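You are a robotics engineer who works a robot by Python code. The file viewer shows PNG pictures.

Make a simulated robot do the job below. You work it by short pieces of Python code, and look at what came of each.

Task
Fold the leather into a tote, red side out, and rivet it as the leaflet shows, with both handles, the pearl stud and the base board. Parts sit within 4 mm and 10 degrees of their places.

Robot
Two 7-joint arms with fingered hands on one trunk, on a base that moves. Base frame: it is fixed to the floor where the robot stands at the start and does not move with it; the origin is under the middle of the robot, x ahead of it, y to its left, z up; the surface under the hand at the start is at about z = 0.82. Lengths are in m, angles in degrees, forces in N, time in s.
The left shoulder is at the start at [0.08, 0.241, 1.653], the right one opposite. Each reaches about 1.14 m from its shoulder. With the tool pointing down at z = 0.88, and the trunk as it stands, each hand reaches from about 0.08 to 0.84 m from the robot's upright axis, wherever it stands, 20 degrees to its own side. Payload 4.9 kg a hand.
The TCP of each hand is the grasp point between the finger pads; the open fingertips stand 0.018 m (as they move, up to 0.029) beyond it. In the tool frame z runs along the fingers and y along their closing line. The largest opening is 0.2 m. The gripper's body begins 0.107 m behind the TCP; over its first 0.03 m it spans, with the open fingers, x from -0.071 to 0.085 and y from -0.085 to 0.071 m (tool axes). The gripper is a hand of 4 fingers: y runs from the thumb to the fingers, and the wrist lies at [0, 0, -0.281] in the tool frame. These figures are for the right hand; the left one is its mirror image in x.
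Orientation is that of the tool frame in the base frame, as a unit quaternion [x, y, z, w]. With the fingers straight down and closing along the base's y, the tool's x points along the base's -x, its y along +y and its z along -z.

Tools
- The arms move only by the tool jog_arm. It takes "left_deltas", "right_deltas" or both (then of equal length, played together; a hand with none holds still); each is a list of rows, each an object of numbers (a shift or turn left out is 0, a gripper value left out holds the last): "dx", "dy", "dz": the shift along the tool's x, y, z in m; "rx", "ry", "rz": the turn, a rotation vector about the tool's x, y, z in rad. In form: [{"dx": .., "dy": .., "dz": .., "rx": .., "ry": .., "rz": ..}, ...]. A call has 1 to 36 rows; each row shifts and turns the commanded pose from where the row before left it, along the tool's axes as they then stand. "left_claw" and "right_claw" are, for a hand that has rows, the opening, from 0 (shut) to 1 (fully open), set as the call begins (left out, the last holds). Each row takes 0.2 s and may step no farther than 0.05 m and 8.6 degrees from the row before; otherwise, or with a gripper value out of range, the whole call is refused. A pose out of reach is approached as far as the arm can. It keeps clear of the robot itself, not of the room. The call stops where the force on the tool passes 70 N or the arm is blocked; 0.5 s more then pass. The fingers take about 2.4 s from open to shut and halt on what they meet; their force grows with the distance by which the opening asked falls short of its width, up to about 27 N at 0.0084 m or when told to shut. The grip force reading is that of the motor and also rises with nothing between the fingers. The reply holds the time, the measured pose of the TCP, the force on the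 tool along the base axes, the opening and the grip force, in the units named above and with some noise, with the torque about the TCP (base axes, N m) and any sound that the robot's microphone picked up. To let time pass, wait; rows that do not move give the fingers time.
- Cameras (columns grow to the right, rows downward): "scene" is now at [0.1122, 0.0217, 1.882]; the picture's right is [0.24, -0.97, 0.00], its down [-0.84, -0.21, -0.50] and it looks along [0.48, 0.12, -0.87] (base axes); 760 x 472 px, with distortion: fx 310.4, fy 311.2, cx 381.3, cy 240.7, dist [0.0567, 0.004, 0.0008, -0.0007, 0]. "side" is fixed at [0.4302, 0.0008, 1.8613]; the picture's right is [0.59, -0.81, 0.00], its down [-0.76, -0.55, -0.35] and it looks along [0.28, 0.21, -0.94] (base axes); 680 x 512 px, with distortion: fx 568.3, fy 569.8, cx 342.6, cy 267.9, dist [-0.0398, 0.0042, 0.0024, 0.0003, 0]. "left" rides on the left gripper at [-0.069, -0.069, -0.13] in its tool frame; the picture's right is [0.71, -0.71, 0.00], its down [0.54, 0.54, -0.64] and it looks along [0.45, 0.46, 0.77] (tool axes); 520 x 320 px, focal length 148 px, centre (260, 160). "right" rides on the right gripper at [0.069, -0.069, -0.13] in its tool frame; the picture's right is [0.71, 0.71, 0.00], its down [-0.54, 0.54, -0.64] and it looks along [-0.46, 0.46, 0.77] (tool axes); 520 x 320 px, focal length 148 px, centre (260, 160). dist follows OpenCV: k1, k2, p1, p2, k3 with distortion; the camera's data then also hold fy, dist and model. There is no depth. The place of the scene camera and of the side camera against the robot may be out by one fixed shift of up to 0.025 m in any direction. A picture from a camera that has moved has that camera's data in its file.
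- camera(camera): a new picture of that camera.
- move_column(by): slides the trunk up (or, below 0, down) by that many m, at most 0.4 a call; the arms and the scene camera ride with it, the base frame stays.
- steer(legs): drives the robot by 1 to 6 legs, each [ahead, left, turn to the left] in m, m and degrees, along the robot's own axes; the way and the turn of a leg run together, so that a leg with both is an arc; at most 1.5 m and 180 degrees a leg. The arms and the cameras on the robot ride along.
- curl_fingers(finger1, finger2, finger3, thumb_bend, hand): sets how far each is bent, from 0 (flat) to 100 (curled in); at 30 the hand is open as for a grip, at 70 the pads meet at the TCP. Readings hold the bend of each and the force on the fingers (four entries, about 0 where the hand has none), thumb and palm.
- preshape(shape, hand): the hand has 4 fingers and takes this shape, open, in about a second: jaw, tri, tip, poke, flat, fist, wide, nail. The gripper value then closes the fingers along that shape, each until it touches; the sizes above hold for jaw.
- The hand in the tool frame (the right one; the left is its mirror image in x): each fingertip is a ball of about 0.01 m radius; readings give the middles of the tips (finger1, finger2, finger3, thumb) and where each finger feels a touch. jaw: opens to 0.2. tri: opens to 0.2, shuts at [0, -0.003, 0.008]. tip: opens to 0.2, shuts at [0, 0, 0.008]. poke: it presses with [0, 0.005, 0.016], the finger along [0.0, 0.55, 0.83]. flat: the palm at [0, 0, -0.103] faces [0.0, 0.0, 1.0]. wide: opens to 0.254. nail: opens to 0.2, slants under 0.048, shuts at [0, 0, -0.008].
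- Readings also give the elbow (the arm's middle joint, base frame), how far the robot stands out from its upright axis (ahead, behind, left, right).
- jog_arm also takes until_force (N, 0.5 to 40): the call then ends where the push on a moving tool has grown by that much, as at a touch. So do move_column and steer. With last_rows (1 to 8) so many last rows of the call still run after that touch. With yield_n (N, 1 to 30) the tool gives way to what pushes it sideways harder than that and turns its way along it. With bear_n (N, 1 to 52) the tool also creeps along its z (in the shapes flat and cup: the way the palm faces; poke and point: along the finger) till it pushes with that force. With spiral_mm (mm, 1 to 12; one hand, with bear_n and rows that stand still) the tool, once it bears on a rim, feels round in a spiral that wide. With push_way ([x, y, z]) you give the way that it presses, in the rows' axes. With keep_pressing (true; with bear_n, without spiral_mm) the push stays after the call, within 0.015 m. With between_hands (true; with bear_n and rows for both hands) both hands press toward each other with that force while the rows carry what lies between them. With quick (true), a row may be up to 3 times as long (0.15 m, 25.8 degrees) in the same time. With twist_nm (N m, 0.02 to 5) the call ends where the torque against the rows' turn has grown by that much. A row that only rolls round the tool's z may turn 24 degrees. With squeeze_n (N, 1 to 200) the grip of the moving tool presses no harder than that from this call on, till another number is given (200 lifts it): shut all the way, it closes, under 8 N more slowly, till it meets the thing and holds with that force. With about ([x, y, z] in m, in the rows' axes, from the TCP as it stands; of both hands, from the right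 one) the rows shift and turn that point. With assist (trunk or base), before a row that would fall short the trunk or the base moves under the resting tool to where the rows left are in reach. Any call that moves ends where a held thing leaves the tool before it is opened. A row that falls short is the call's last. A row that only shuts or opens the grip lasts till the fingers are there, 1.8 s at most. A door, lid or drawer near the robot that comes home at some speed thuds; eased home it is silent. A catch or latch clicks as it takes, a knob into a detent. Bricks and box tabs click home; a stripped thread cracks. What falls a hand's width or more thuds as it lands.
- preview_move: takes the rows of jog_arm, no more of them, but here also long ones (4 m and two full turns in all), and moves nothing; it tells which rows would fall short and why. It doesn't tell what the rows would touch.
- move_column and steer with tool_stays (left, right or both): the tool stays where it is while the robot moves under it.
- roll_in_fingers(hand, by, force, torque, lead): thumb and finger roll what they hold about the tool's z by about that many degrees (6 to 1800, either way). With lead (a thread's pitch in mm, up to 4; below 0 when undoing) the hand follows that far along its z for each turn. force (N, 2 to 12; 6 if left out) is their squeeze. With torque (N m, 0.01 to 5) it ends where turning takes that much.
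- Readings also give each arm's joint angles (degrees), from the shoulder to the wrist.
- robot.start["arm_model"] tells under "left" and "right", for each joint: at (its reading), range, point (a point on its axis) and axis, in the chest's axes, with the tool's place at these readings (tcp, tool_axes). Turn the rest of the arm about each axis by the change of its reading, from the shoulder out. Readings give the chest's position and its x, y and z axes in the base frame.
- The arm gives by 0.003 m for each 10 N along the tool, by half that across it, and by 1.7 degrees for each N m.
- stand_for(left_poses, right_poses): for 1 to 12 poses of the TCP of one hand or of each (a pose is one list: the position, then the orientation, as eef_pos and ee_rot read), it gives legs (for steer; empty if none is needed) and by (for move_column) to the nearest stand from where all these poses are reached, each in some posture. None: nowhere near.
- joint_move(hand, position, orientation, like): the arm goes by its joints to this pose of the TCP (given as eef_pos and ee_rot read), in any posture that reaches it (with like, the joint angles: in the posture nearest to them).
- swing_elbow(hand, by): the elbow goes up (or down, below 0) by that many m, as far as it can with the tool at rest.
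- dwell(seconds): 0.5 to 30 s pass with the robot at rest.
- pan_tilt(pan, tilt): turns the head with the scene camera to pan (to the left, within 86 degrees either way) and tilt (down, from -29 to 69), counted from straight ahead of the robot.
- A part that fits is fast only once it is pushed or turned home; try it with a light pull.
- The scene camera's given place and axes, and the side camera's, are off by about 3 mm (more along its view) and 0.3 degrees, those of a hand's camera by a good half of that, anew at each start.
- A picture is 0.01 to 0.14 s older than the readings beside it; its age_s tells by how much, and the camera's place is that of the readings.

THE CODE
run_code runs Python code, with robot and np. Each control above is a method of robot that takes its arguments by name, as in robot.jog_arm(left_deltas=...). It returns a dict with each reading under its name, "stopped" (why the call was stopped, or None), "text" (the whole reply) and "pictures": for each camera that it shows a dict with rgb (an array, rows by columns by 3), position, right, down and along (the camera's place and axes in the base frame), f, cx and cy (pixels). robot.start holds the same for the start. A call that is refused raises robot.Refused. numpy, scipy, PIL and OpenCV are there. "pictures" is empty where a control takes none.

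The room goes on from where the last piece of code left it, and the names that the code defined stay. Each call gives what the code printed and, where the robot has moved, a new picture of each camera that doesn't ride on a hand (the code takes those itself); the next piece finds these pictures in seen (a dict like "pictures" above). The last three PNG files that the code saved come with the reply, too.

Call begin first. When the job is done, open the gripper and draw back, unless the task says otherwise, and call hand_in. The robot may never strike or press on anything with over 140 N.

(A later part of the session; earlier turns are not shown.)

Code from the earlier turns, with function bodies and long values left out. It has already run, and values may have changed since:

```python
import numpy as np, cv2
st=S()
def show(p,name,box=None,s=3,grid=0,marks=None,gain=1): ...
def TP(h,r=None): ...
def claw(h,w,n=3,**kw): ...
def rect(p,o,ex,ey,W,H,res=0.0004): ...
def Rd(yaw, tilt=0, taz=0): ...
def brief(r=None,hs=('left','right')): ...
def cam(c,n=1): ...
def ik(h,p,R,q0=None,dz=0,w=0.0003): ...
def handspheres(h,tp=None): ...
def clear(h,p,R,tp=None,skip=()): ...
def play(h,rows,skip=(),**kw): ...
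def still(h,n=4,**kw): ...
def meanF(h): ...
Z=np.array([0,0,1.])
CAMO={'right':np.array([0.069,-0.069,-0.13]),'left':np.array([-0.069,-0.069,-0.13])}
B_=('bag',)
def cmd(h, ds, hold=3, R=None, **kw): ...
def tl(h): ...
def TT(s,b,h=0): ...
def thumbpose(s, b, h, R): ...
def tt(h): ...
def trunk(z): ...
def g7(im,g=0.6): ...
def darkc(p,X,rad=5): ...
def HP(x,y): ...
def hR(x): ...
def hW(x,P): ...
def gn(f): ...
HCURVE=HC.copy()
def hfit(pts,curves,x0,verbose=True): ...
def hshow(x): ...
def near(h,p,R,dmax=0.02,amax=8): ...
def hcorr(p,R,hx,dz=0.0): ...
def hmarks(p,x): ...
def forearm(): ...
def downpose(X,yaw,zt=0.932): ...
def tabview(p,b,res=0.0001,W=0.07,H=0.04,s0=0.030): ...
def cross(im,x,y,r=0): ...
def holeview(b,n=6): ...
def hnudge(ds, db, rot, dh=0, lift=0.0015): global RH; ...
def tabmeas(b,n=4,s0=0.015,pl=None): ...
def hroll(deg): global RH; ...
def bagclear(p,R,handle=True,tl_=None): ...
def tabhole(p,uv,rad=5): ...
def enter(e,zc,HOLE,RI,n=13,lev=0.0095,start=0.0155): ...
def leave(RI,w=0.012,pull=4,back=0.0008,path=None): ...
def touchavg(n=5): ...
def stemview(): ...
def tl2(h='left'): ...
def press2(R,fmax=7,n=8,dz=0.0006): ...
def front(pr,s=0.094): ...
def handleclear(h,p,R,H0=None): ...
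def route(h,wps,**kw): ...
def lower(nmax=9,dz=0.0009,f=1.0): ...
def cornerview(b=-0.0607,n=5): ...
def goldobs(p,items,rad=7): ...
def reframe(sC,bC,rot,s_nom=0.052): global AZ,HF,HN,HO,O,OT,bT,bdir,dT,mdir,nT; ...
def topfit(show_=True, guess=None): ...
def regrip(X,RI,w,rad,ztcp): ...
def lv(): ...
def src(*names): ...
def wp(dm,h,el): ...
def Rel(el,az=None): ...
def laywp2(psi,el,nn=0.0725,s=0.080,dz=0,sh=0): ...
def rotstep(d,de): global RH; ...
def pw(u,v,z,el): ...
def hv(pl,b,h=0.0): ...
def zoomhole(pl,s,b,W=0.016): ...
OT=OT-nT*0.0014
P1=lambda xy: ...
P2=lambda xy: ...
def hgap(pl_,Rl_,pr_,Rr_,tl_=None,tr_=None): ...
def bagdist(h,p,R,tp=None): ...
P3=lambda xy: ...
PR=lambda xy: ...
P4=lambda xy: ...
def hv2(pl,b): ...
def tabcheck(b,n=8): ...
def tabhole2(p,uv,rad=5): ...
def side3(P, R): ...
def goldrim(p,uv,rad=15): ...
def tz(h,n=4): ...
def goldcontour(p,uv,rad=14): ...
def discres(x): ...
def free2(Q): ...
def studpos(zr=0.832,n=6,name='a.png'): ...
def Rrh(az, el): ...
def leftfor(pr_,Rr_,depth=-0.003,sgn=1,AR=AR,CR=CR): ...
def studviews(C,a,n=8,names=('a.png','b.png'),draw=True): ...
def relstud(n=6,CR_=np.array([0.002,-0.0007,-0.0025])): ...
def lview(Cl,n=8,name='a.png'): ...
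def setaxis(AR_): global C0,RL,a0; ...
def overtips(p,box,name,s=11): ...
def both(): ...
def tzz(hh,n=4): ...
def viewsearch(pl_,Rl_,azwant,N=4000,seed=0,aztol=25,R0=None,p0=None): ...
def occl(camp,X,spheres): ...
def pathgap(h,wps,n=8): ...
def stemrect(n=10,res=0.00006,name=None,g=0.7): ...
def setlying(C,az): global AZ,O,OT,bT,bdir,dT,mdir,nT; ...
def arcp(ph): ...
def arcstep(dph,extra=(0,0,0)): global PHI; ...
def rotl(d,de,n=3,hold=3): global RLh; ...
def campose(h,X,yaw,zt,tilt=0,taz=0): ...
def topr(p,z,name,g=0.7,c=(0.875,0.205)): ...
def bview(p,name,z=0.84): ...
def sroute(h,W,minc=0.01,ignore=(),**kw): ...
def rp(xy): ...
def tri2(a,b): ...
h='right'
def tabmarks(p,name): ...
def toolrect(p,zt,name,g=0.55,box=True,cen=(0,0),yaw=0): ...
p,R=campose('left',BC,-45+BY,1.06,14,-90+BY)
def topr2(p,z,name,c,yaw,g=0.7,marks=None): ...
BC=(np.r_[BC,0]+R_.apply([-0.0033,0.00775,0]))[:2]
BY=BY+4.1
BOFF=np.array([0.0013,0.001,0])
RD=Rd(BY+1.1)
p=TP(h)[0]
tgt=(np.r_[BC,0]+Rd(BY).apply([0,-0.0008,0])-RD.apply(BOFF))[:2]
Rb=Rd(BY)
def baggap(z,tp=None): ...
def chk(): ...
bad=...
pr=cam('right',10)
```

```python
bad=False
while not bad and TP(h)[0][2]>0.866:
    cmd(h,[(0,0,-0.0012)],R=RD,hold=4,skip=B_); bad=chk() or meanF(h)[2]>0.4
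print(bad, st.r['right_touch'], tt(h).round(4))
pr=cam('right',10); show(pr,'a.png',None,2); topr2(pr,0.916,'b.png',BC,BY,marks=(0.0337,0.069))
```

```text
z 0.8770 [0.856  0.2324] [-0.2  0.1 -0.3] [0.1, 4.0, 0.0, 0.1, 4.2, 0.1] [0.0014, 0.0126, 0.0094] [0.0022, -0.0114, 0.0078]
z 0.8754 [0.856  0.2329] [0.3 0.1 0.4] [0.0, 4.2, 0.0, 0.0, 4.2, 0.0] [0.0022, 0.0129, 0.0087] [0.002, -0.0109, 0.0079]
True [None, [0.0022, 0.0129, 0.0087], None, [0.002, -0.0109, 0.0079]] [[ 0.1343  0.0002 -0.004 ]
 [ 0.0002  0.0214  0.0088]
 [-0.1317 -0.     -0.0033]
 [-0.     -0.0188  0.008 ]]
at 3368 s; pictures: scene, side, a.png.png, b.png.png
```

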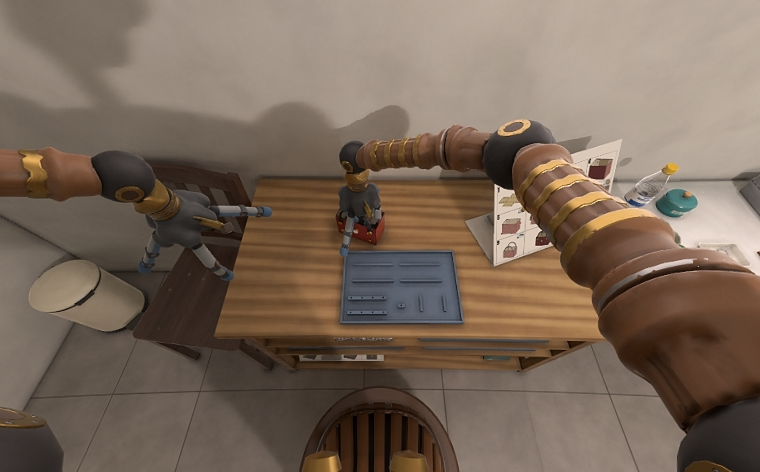

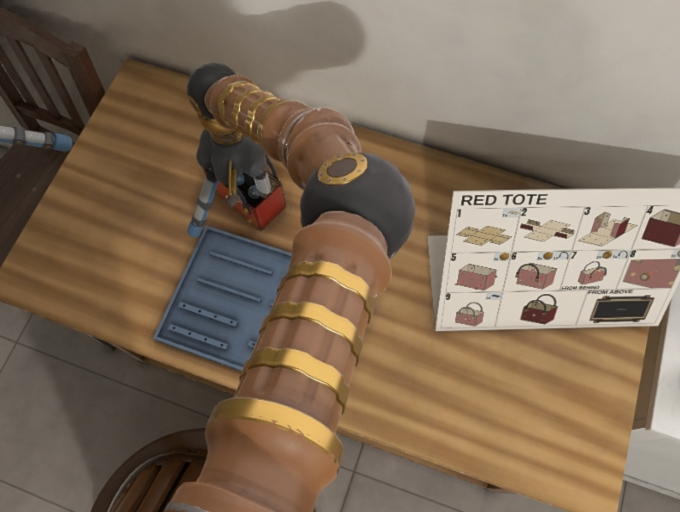

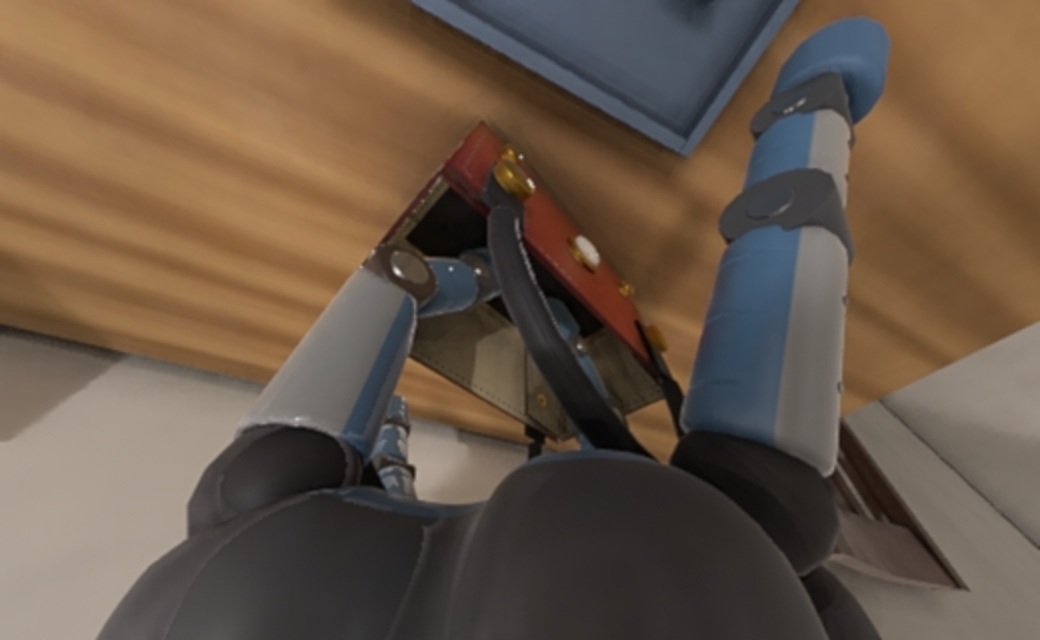

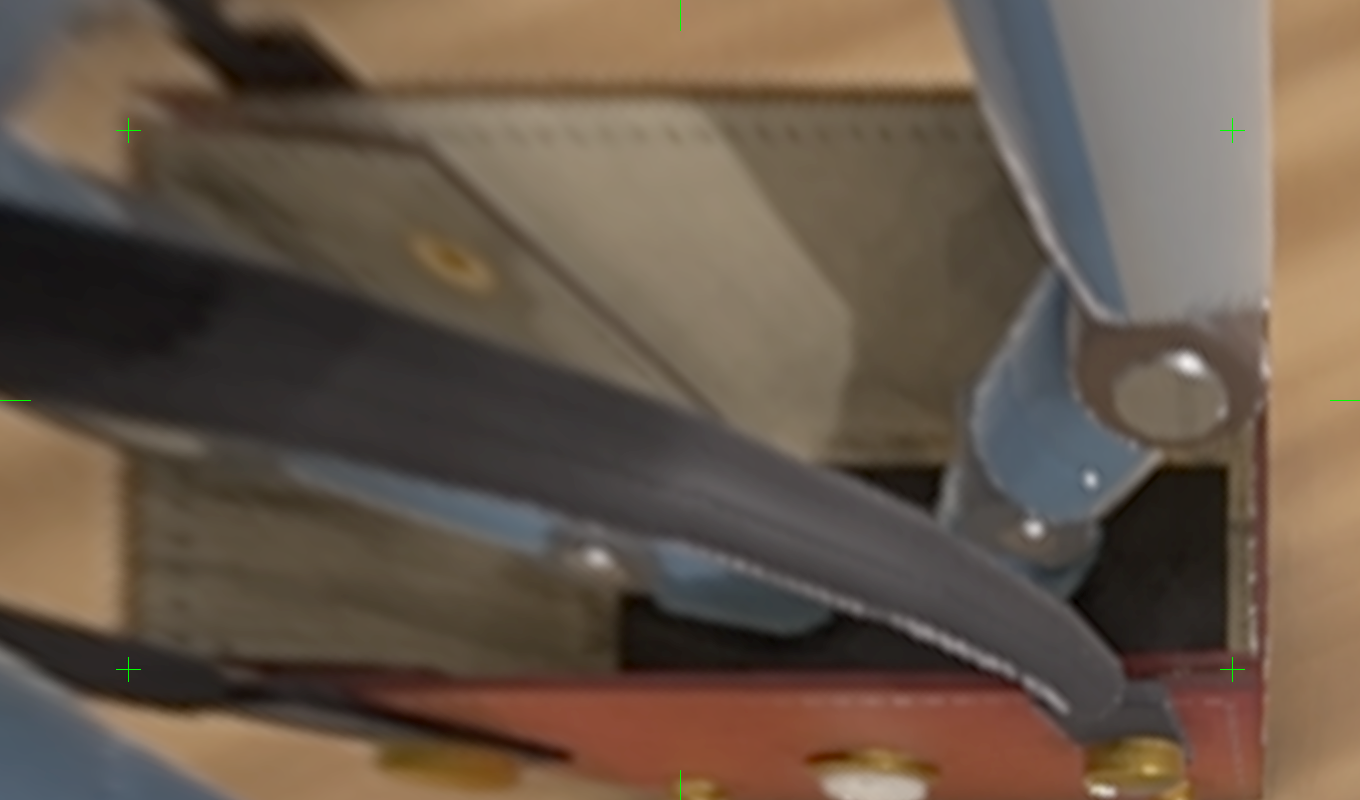

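```python
cmd(h,[(0,0,0.003)],R=RD,hold=5,skip=B_); chk()
r=claw(h,0.029,n=5,squeeze_n=200,skip=B_); tl2(h); print(st.r.get('right_touch'), r['text'][-120:])
pr=cam('right',8); show(pr,'a.png',None,2)
assert max(st.r['right_finger forces'])<1.5
cmd(h,[(0,0,0.003)]*3,R=RD,hold=3,skip=B_); tl2(h); assert max(st.r['right_finger forces'])<0.4
cmd(h,[(0,0,0.01)]*4,R=RD,hold=2,skip=B_); tl2(h); assert max(st.r['right_finger forces'])<0.4
cmd(h,[(0,0,0.02)]*6,R=RD,hold=2,skip=B_); tl2(h)
p,R=campose('right',BC,45+BY,1.06,14,-90+BY); print(p)
sroute(h,[(p,R)],minc=0.015,step=0.025)
pr=cam('right',12); topr2(pr,0.826,'b.png',BC,BY,marks=(0.0275,0.064)); show(pr,'c.png',None,2)
```

```text
z 0.8793 [0.8546 0.2327] [-0.1 -0.4 -0. ] [0.0, 4.1, 0.0, 0.0, 4.0, 0.0] [0.0024, 0.0133, 0.0094] [0.0021, -0.0105, 0.008]
z 0.8806 [0.856  0.2333] F [0.1 0.6 0.2] [0.1, 1.5, 0.1, 0.0, 3.0, 0.0] w 0.0286
[None, [-0.0001, 0.0708, -0.0369], None, [0.0002, -0.0695, -0.0357]] ]
chest axes: [[0.9556, 0.2947, -0.0046], [-0.2947, 0.9556, -0.0023], [0.0037, 0.0036, 1.0]]
head pan, tilt: [0.0, 58.0]
Traceback (most recent call last):
  File "code455", line 4, in <module>
    assert max(st.r['right_finger forces'])<1.5
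           ^^^^^^^^^^^^^^^^^^^^^^^^^^^^^^^^^^^^
AssertionError
at 3372 s; pictures: scene, side, a.png.png
```

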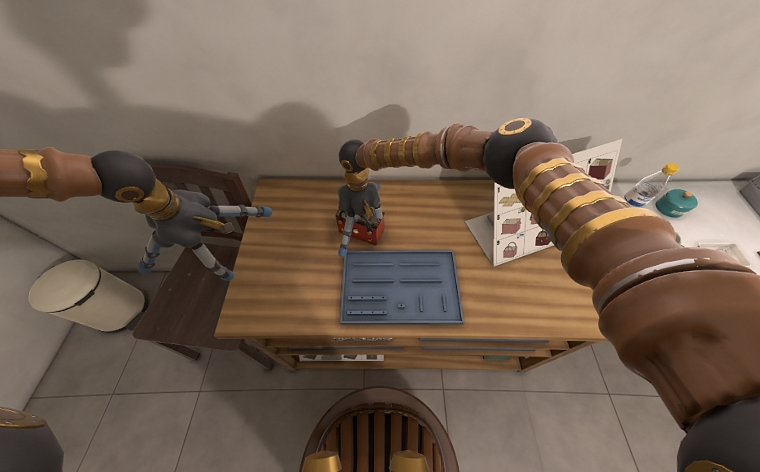

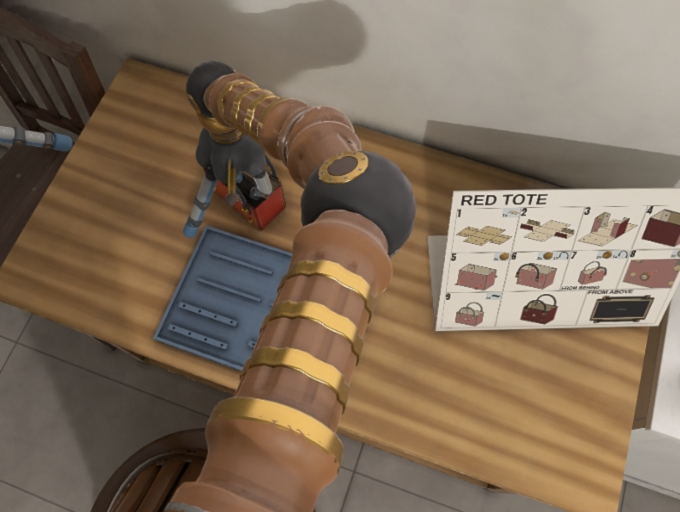

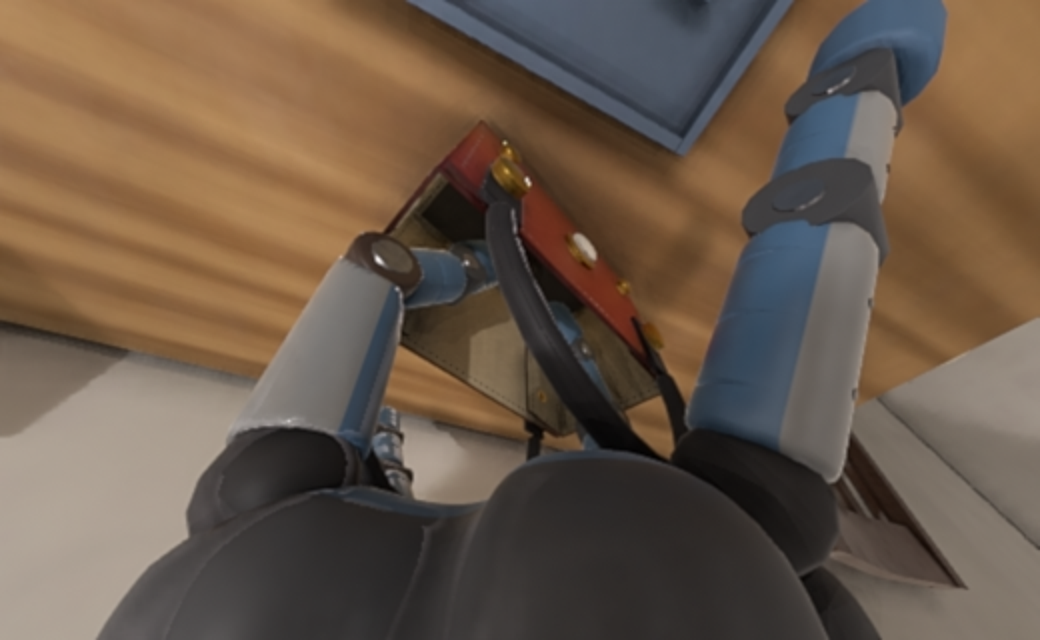

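```python
claw(h,0.016,n=4,squeeze_n=200,skip=B_); tl2(h); print(st.r.get('right_touch'))
assert max(st.r['right_finger forces'])<0.5
cmd(h,[(0,0,0.003)]*3,R=RD,hold=3,skip=B_); tl2(h); assert max(st.r['right_finger forces'])<0.4
cmd(h,[(0,0,0.01)]*4,R=RD,hold=2,skip=B_); tl2(h); assert max(st.r['right_finger forces'])<0.4
cmd(h,[(0,0,0.02)]*6,R=RD,hold=2,skip=B_); tl2(h)
claw(h,0.12,n=3,skip=B_)
p,R=campose('right',BC,45+BY,1.06,14,-90+BY); print(p)
sroute(h,[(p,R)],minc=0.015,step=0.025)
pr=cam('right',12); topr2(pr,0.826,'b.png',BC,BY,marks=(0.0275,0.064)); show(pr,'c.png',None,2)
```

```text
z 0.8802 [0.8559 0.2328] F [0.1 0.5 0.3] [0.1, 0.1, 0.0, 0.1, 0.0, 0.1] w 0.0164
None
z 0.8884 [0.8557 0.2338] F [-0.1  0.3  0. ] [0.0, 0.1, 0.0, 0.1, 0.1, 0.0] w 0.0167
z 0.9287 [0.8567 0.2323] F [-0.3 -0.2  0.2] [0.1, 0.1, 0.0, 0.0, 0.0, 0.1] w 0.0167
z 1.0502 [0.8562 0.2339] F [-0.1  0.1  0.6] [0.1, 0.1, 0.0, 0.0, 0.1, 0.0] w 0.0167
[0.8777 0.2948 1.0403]
[(0.113, {'bag': 0.04})]
route gap 0.113
at 3382 s; pictures: scene, side, b.png.png, c.png.png
```

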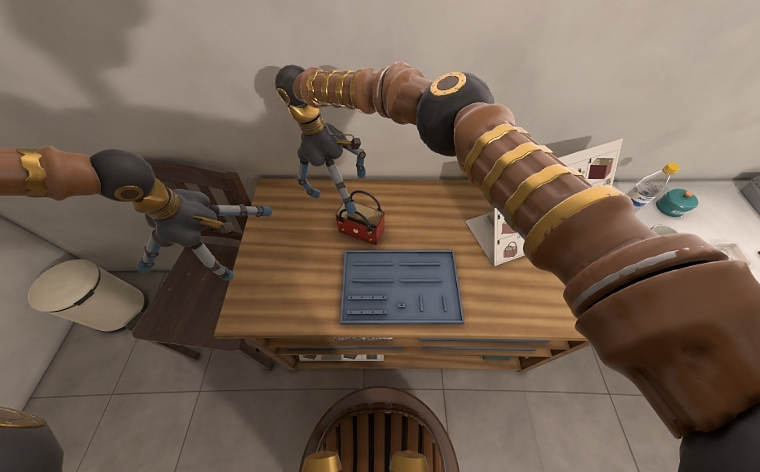

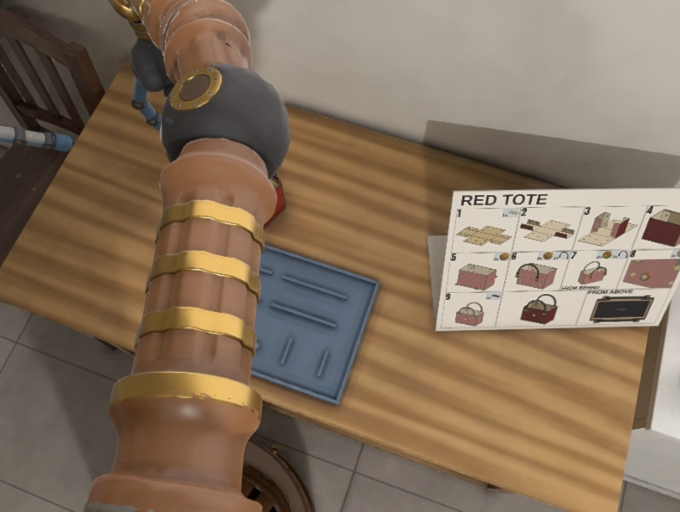

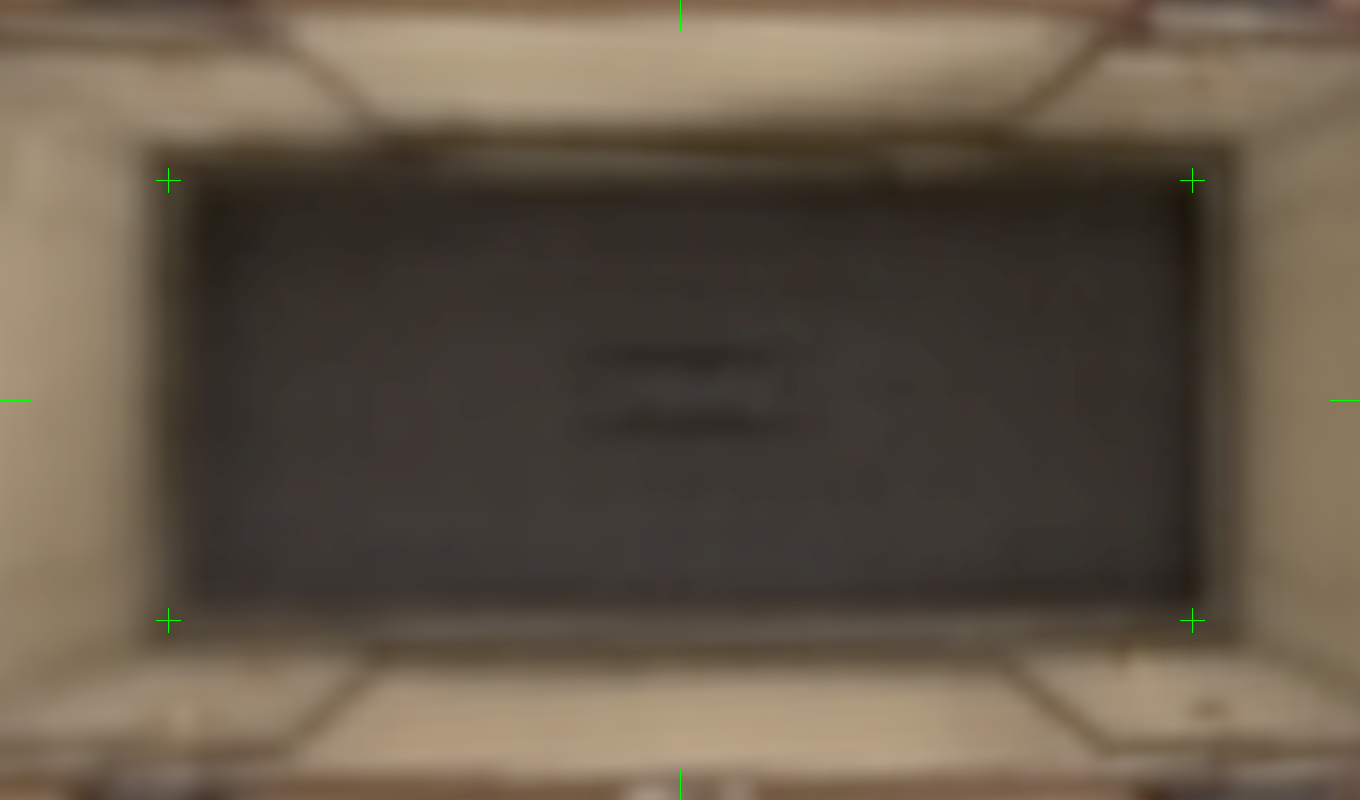

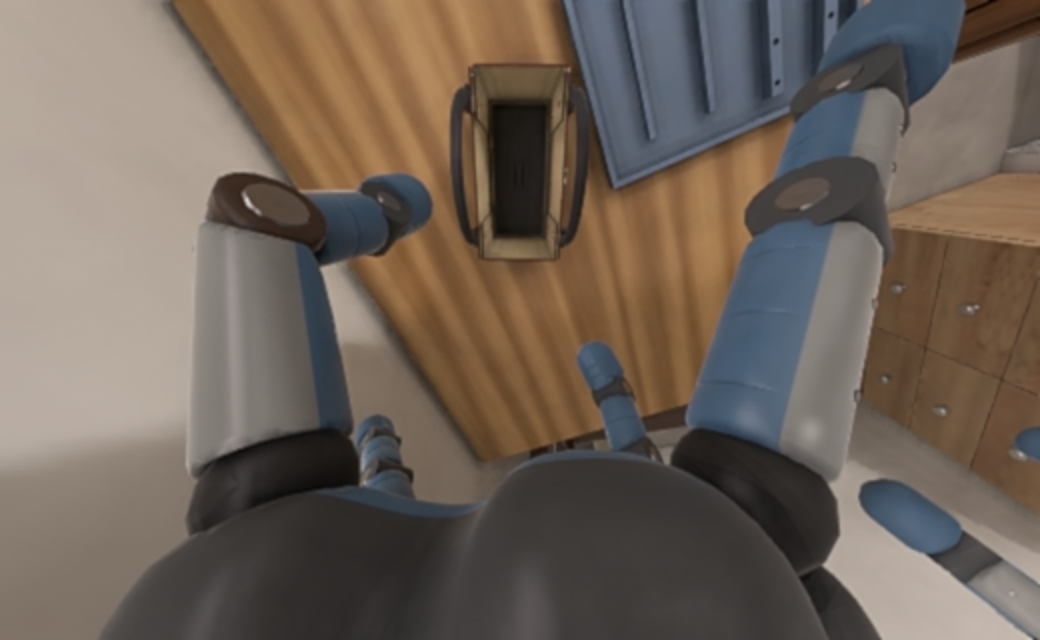

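```python
sroute('right',[(np.array([0.78,0.12,1.12]),Rd(10)),(np.array([0.60,-0.10,1.12]),Rd(0))],minc=0.02,step=0.035)
p,R=campose('left',BC,-45+BY,1.045,14,-90+BY)
try: sroute('left',[(np.array([0.80,0.44,1.09]),Rd(-65,8,-110)),(p,R)],minc=0.02,step=0.025)
except Exception as e: print('E',e)
still('left',3)
pl=cam('left',12); PT1=pl; topr2(pl,0.826,'a.png',BC,BY,g=0.55,marks=(0.0275,0.064)); topr2(pl,0.916,'c.png',BC,BY,g=0.7,marks=(0.0337,0.0697))
p2=p+Rd(BY).apply([0,0.06,0])
sroute('left',[(p2+Z*0.0,Rd(-45+BY,26,-90+BY))],minc=0.02,step=0.025)
pl=cam('left',12); PT2=pl; topr2(pl,0.826,'b.png',BC,BY,g=0.55,marks=(0.0275,0.064)); print(PT1['position'],PT2['position'])
```

```text
[(0.1158, {'bag': 0.036}), (0.2525, {})]
route gap 0.121
[(0.3751, {}), (0.3105, {'bag': 0.045})]
route gap 0.310
[(0.3127, {'bag': 0.047})]
route gap 0.319
[0.8501 0.2321 1.1804] [0.8886 0.3235 1.187 ]
at 3393 s; pictures: scene, side, a.png.png, c.png.png, b.png.png
```

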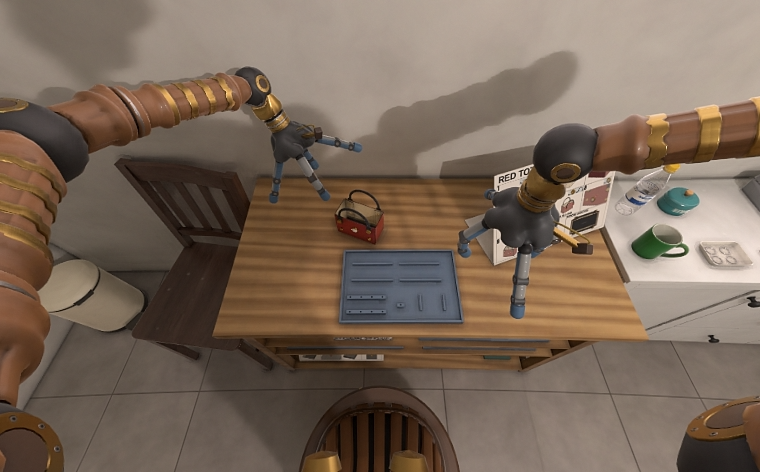

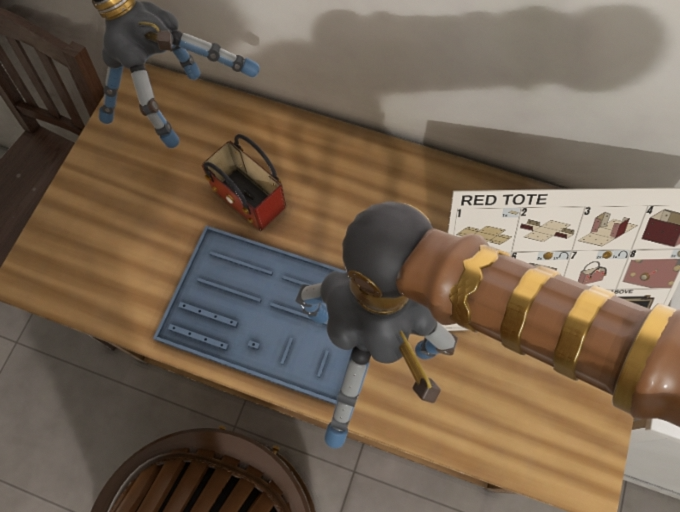

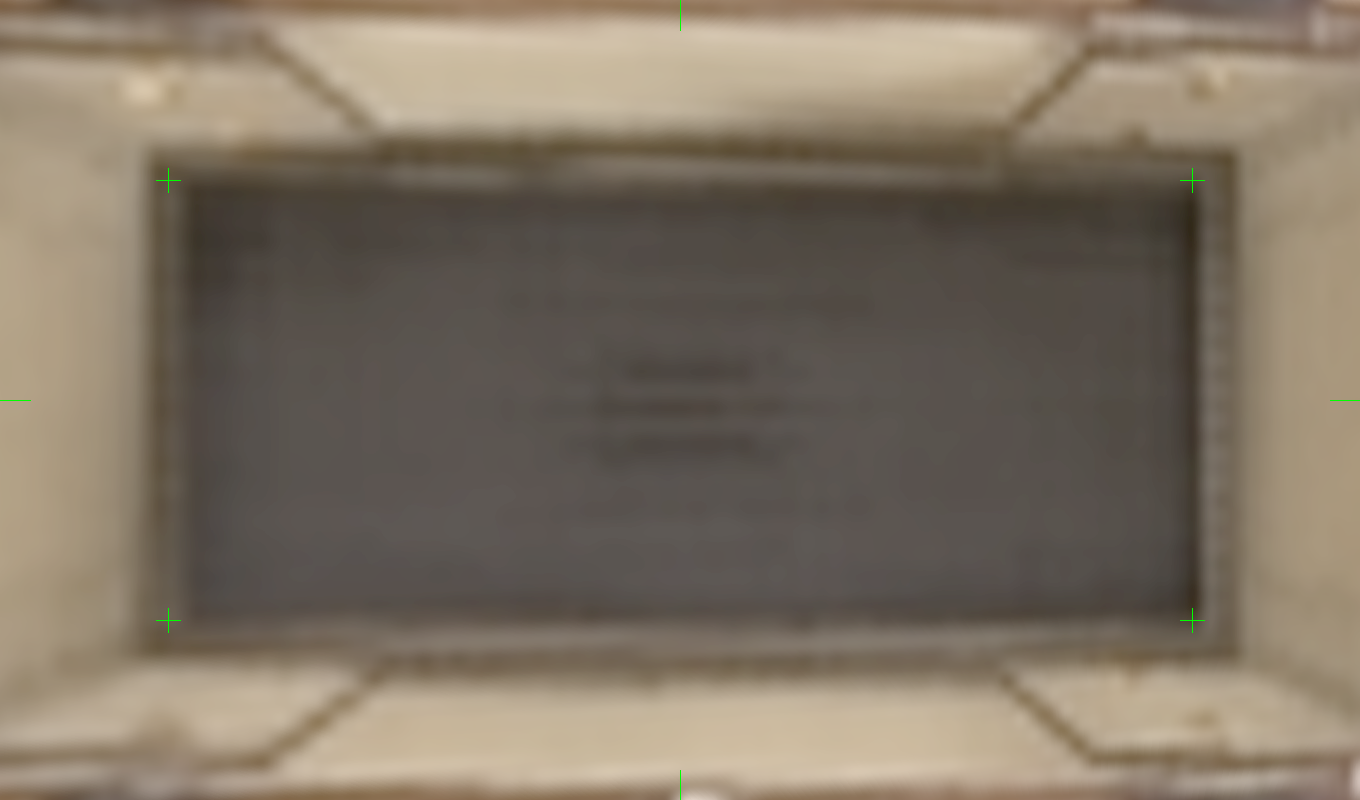

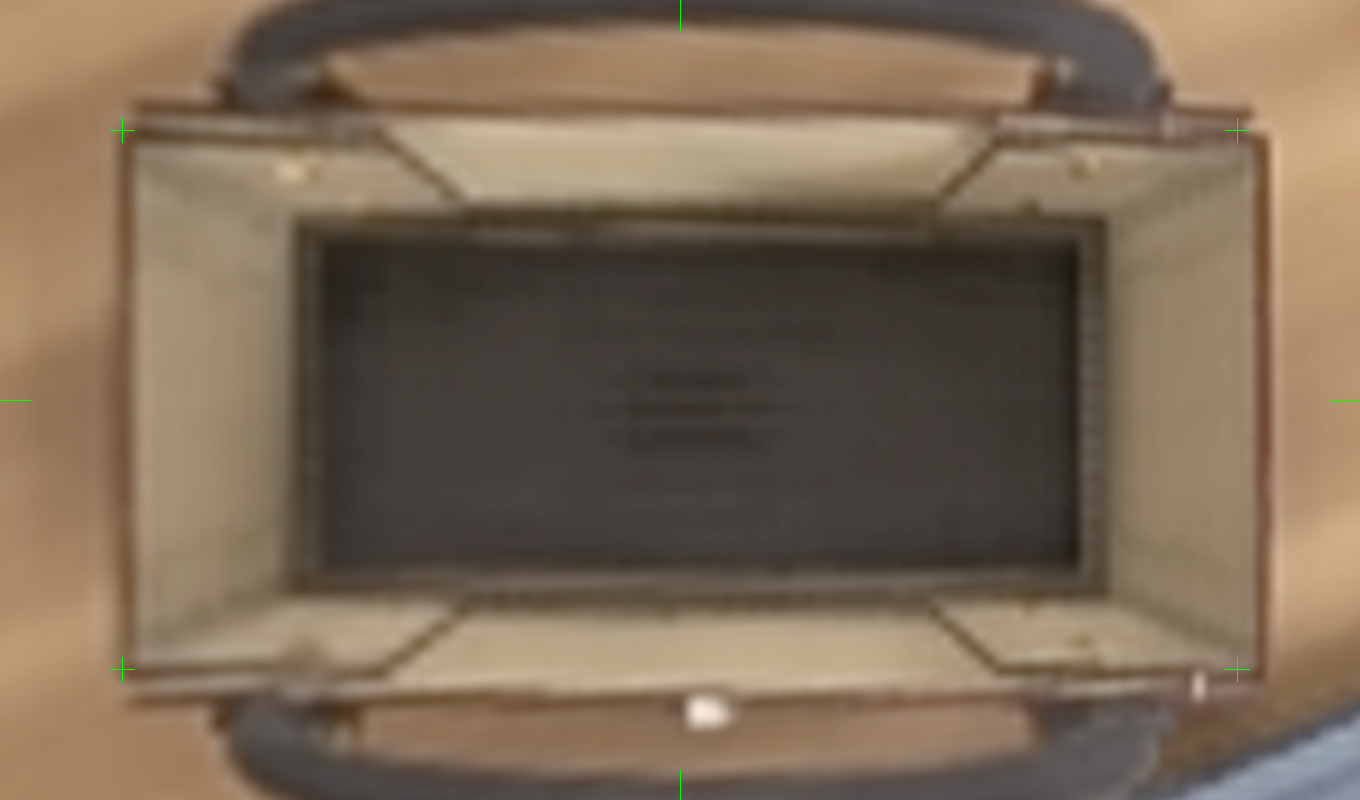

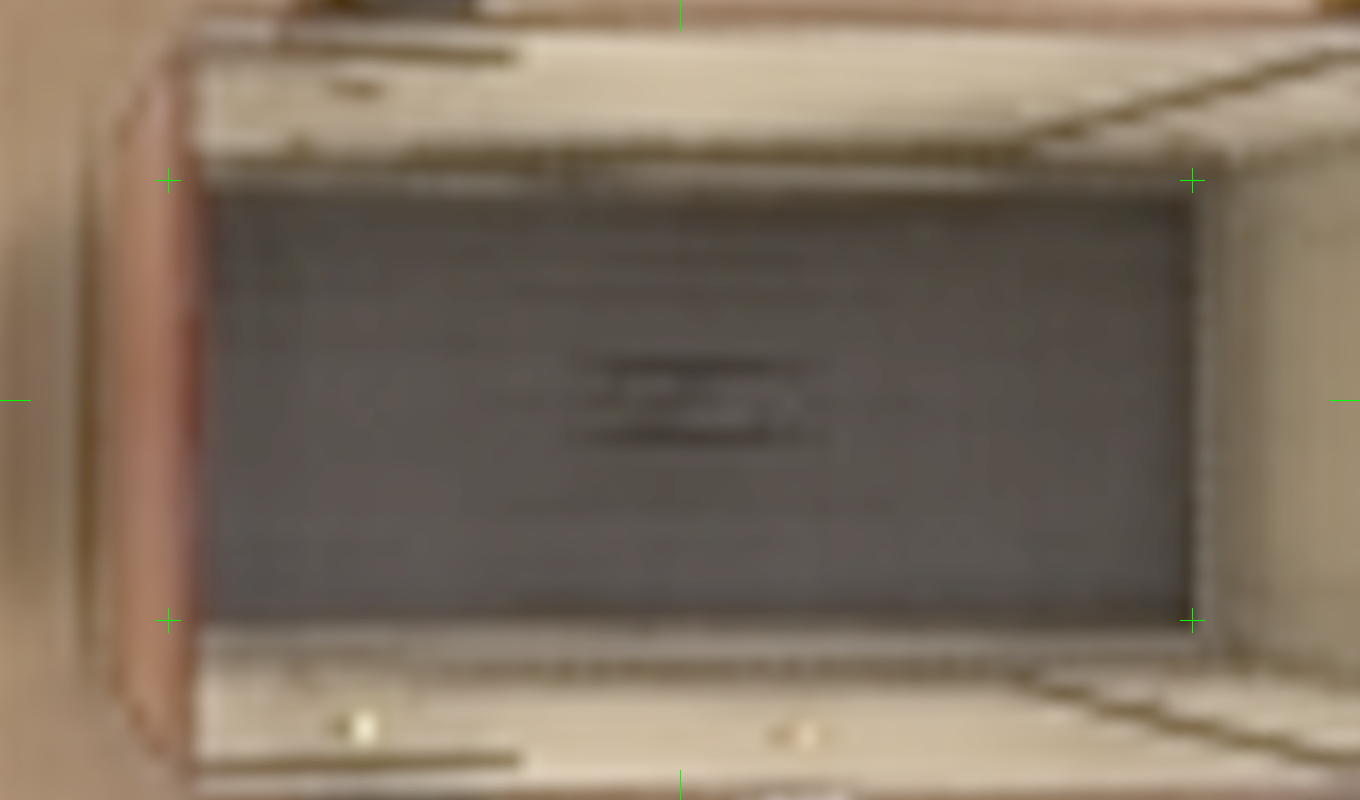

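```python
Rb=Rd(BY); xb=Rb.apply([1,0,0]); yb=Rb.apply([0,1,0]); C3=np.r_[BC,0.8222]
def wallview(p,sgn,name):
    o=C3+xb*sgn*0.0375; ex=-yb*sgn
    im=g7(rect(p,o-ex*0.09+Z*0.175,ex,-Z,0.18,0.185,0.0002),0.7); show(im,name,s=1)
def lookpose(h,c,yaw,tilt=0,taz=0):
    R=Rd(yaw,tilt,taz); return np.array(c)-R.apply(CAMO[h]),R
# front: camera on the robot's side, looking along -xb
p,R=lookpose('left',C3+xb*0.2+Z*0.26,-135+BY+0)
print(p,R.apply([0.45,0.46,0.77]).round(2), ik('left',p,R,q0=np.array(st.r['left_joint angles'])+[0,0,0,0,0,0,-90]))
sroute('left',[(np.array([0.80,0.38,1.09]),Rd(-100)),(p+Z*0.12,R),(p+Z*0.05,R)],minc=0.02,step=0.03)
pl=cam('left',12); wallview(pl,1,'a.png'); show(pl,'b.png',None,2)
```

```text
[0.7589 0.2758 0.9522] [ 0.59 -0.25 -0.77] (array([  33.5945,   78.7968, -114.7098,   98.4355,   74.1039,  -67.7041,    2.5234]), np.float64(1.4000254508567464e-06), np.float64(0.0011575504452807537))
[(0.2851, {}), (0.2165, {}), (0.2189, {'bag': 0.0})]
Traceback (most recent call last):
  File "code458", line 10, in <module>
    sroute('left',[(np.array([0.80,0.38,1.09]),Rd(-100)),(p+Z*0.12,R),(p+Z*0.05,R)],minc=0.02,step=0.03)
    ~~~~~~^^^^^^^^^^^^^^^^^^^^^^^^^^^^^^^^^^^^^^^^^^^^^^^^^^^^^^^^^^^^^^^^^^^^^^^^^^^^^^^^^^^^^^^^^^^^^^
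  File "code439", line 6, in sroute
    if k not in ignore: assert v>=minc,(k,v)
                               ^^^^^^^
AssertionError: ('bag', 0.0)
at 3393 s; pictures: none, as the robot has not moved
```

```python
p,R=lookpose('left',C3+xb*0.26+Z*0.27,-135+BY)
sroute('left',[(np.array([0.78,0.38,1.09]),Rd(-100)),(p+Z*0.12,R),(p,R)],minc=0.015,step=0.03)
pl=cam('left',12); wallview(pl,1,'a.png'); show(pl,'b.png',None,2)
for D,zc,tilt in ((0.16,0.32,0),(0.17,0.33,15),(0.15,0.33,0)):
    for yaw in (45+BY-360,45+BY):
        p2,R2=lookpose('left',C3-xb*D+Z*zc,yaw,tilt,0+BY); print(D,p2.round(3),R2.apply([0.45,0.46,0.77]).round(2),{k:round(v,3) for k,v in clear('left',p2,R2,tt('left')).items() if v<0.06},ik('left',p2,R2)[0].round(0))
```

```text
[(0.2742, {}), (0.2245, {}), (0.2401, {'bag': 0.019})]
route gap 0.225
0.16 [0.911 0.212 1.012] [-0.59  0.25 -0.77] {'wall': 0.039, 'bag': 0.01} [  -6.   42.  -18.   69.   13. -109.  136.]
0.16 [0.911 0.212 1.012] [-0.59  0.25 -0.77] {'wall': 0.039, 'bag': 0.01} [  -6.   42.  -18.   69.   13. -109.  136.]
0.17 [0.954 0.194 1.001] [-0.39  0.17 -0.91] {'wall': 0.002, 'bag': -0.01} [ -4.  38. -19.  74.  12. -95. 135.]
0.17 [0.954 0.194 1.001] [-0.39  0.17 -0.91] {'wall': 0.002, 'bag': -0.01} [ -4.  38. -19.  74.  12. -95. 135.]
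0.15 [0.902 0.216 1.022] [-0.59  0.25 -0.77] {'wall': 0.048, 'bag': 0.02} [  -5.   41.  -18.   73.   13. -111.  136.]
0.15 [0.902 0.216 1.022] [-0.59  0.25 -0.77] {'wall': 0.048, 'bag': 0.02} [  -5.   41.  -18.   73.   13. -111.  136.]
at 3397 s; pictures: scene, side, a.png.png, b.png.png
```

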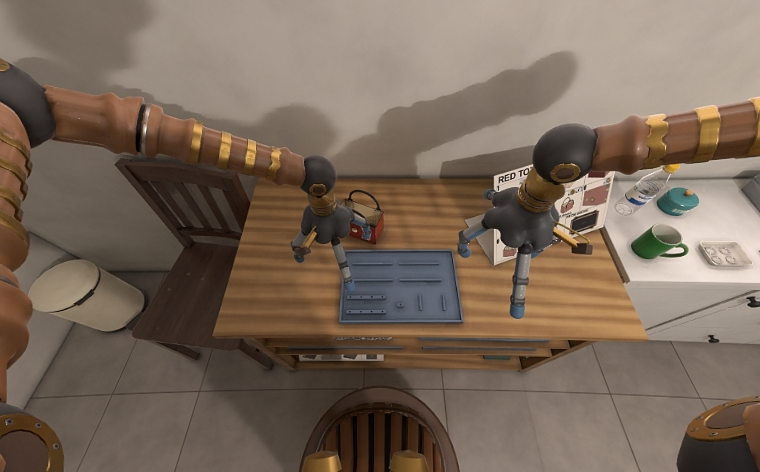

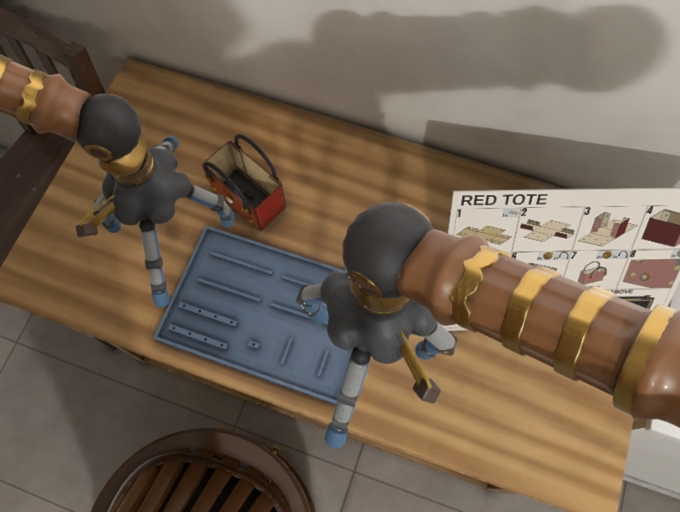

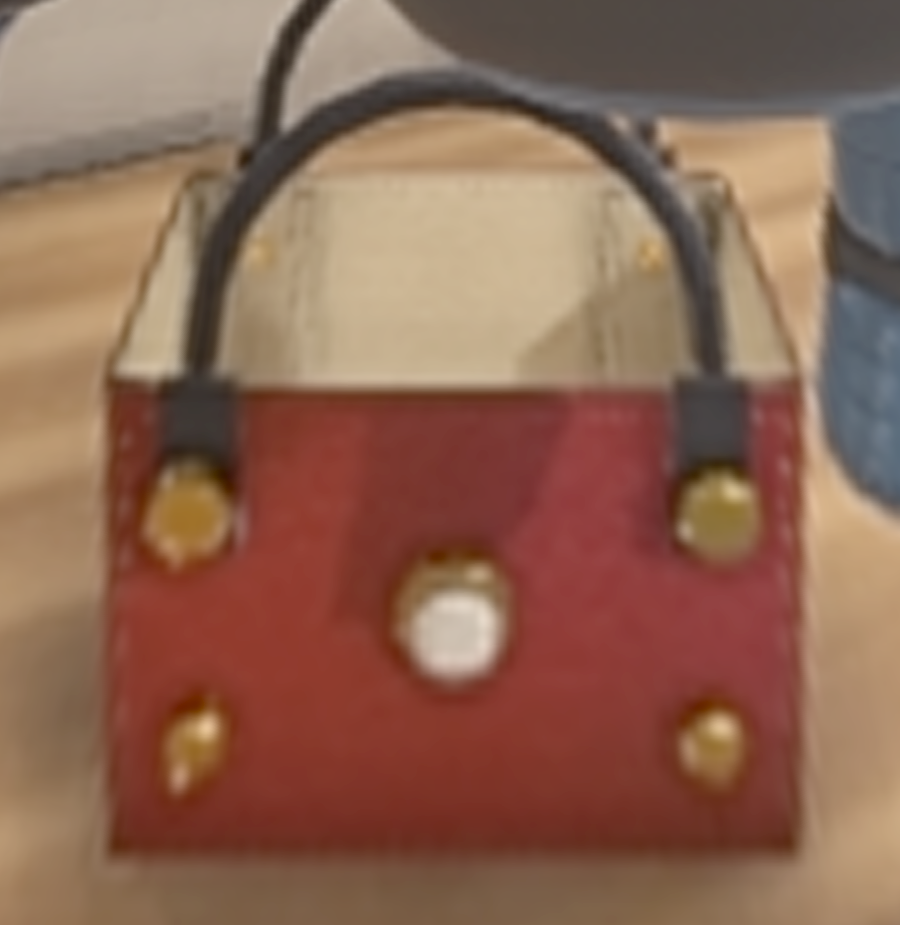

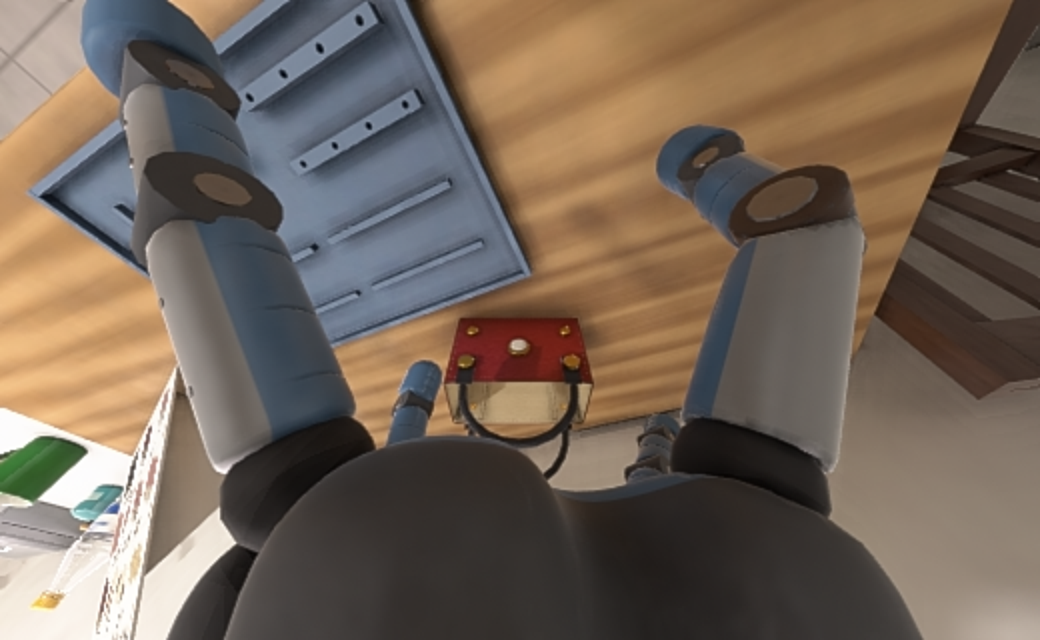

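```python
p,R=TP('left')
sroute('left',[(p+Z*0.1,R),(np.array([0.62,0.58,1.10]),Rd(-80,10,0))],minc=0.015,step=0.035)
p2,R2=lookpose('right',C3-xb*0.15+Z*0.345,135+BY); print(p2)
sroute('right',[(np.array([0.72,0.08,1.13]),Rd(55)),(p2+Z*0.06,R2),(p2,R2)],minc=0.02,step=0.03)
pr=cam('right',16); wallview(pr,-1,'a.png'); show(pr,'b.png',(180,30,340,160),6)
```

```text
[(0.2393, {'bag': 0.02}), (0.2472, {})]
route gap 0.239
[0.9018 0.2163 1.0372]
[(0.2651, {}), (0.1973, {}), (0.198, {'bag': 0.036})]
route gap 0.198
at 3406 s; pictures: scene, side, a.png.png, b.png.png
```

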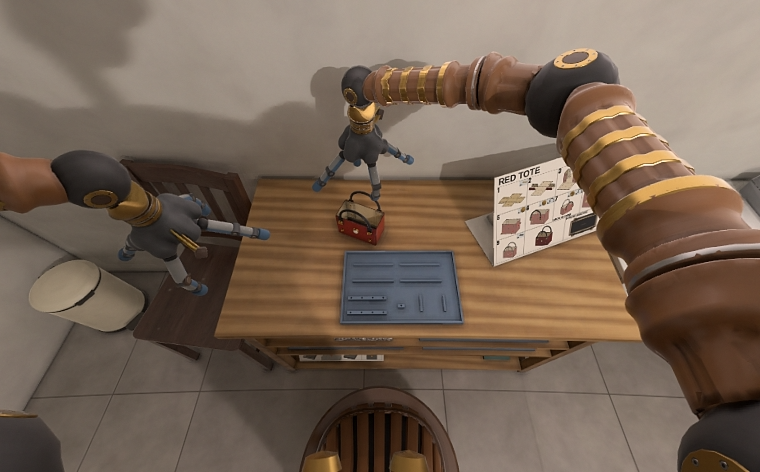

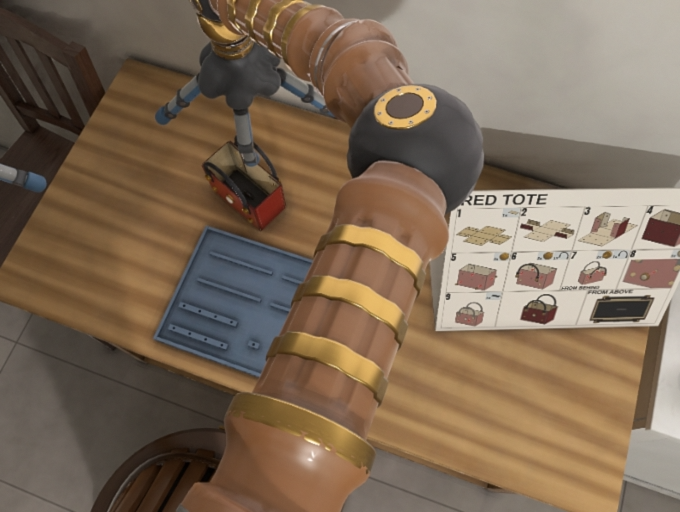

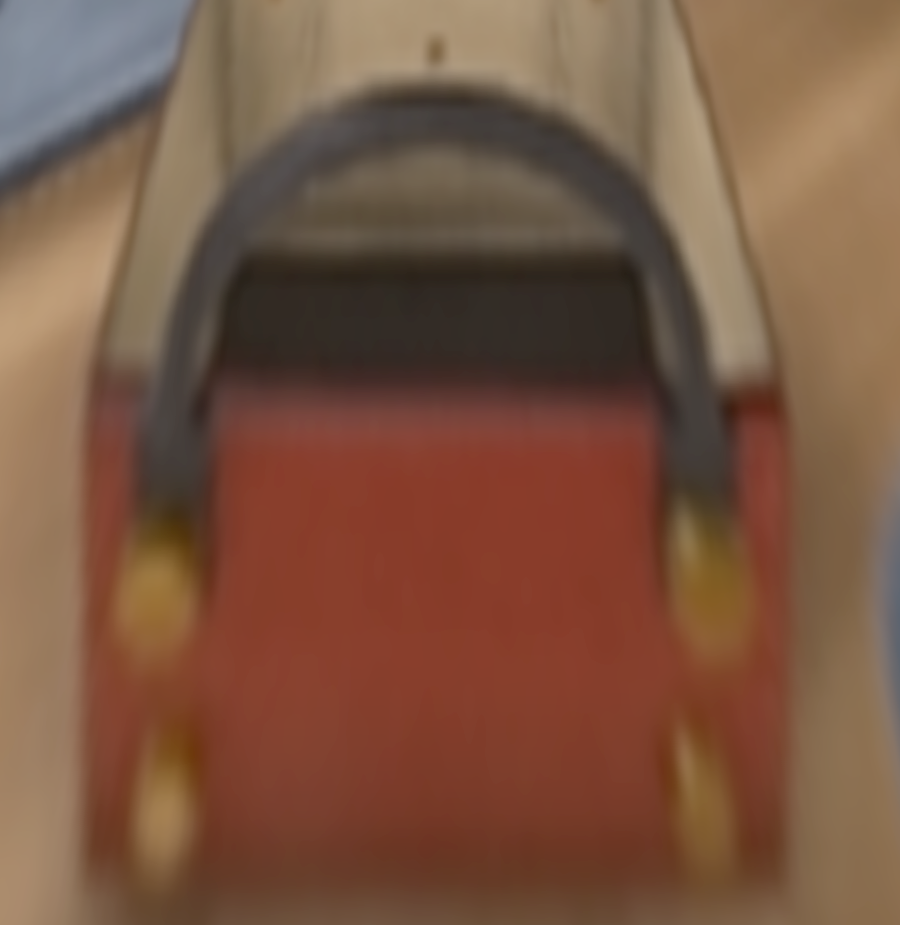

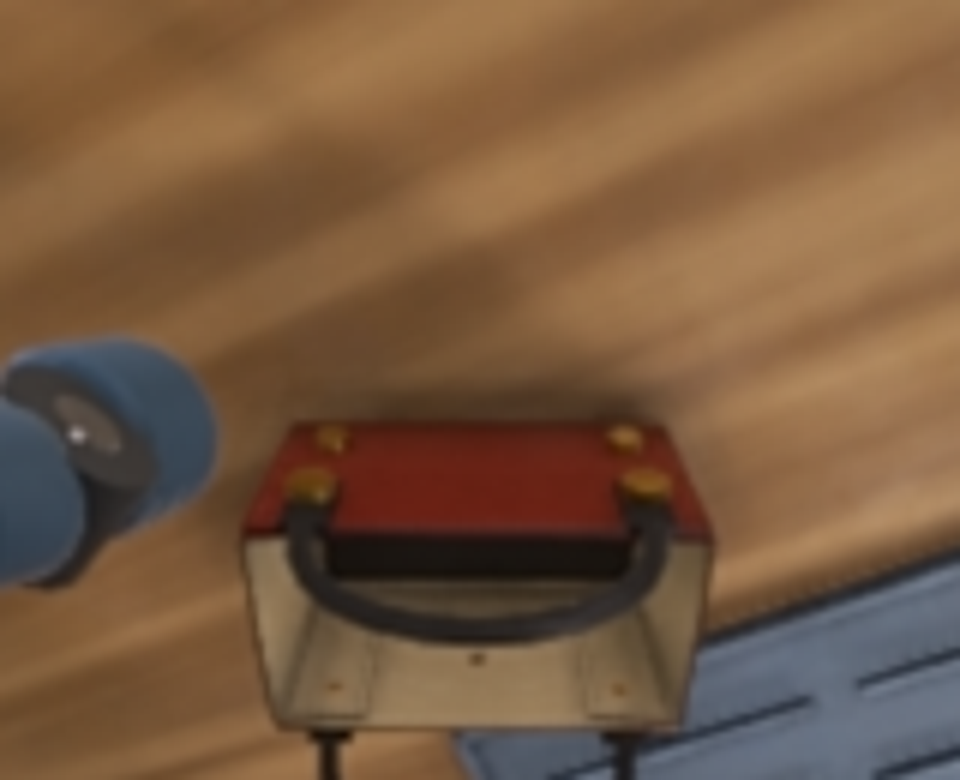

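```python
sroute('right',[(p2+Z*0.08,R2),(np.array([0.78,0.08,1.16]),Rd(100)),(np.array([0.80,0.05,1.12]),Rd(-225+360))],minc=0.02,step=0.03)
brief(hs='right')
pr=cam('right',6); show(pr,'a.png',None,2)
ps=cam('side',4); p0=robot.start['pictures']['side']
show(np.hstack([p0['rgb'],ps['rgb']]),'b.png',s=1.2)
sc=cam('scene',4); show(np.vstack([robot.start['pictures']['scene']['rgb'],sc['rgb']]),'c.png',s=1.3)
```

```text
[(0.2002, {'bag': 0.041}), (0.1959, {}), (0.2279, {})]
route gap 0.196
t=3409.4 stopped=None
 right p=[0.7985 0.052  1.1206] z=[-0.005  0.003 -1.   ] y=[-0.709 -0.705  0.001] F=[-0.4  0.7  1. ] w=0.1198 gf=0.1 ff=[0.0, 0.0, 0.0, 0.0, 0.1, 0.0] J=[  35   95 -108  102   92  -71 -158]
at 3409 s; pictures: scene, side, a.png.png, b.png.png, c.png.png
```

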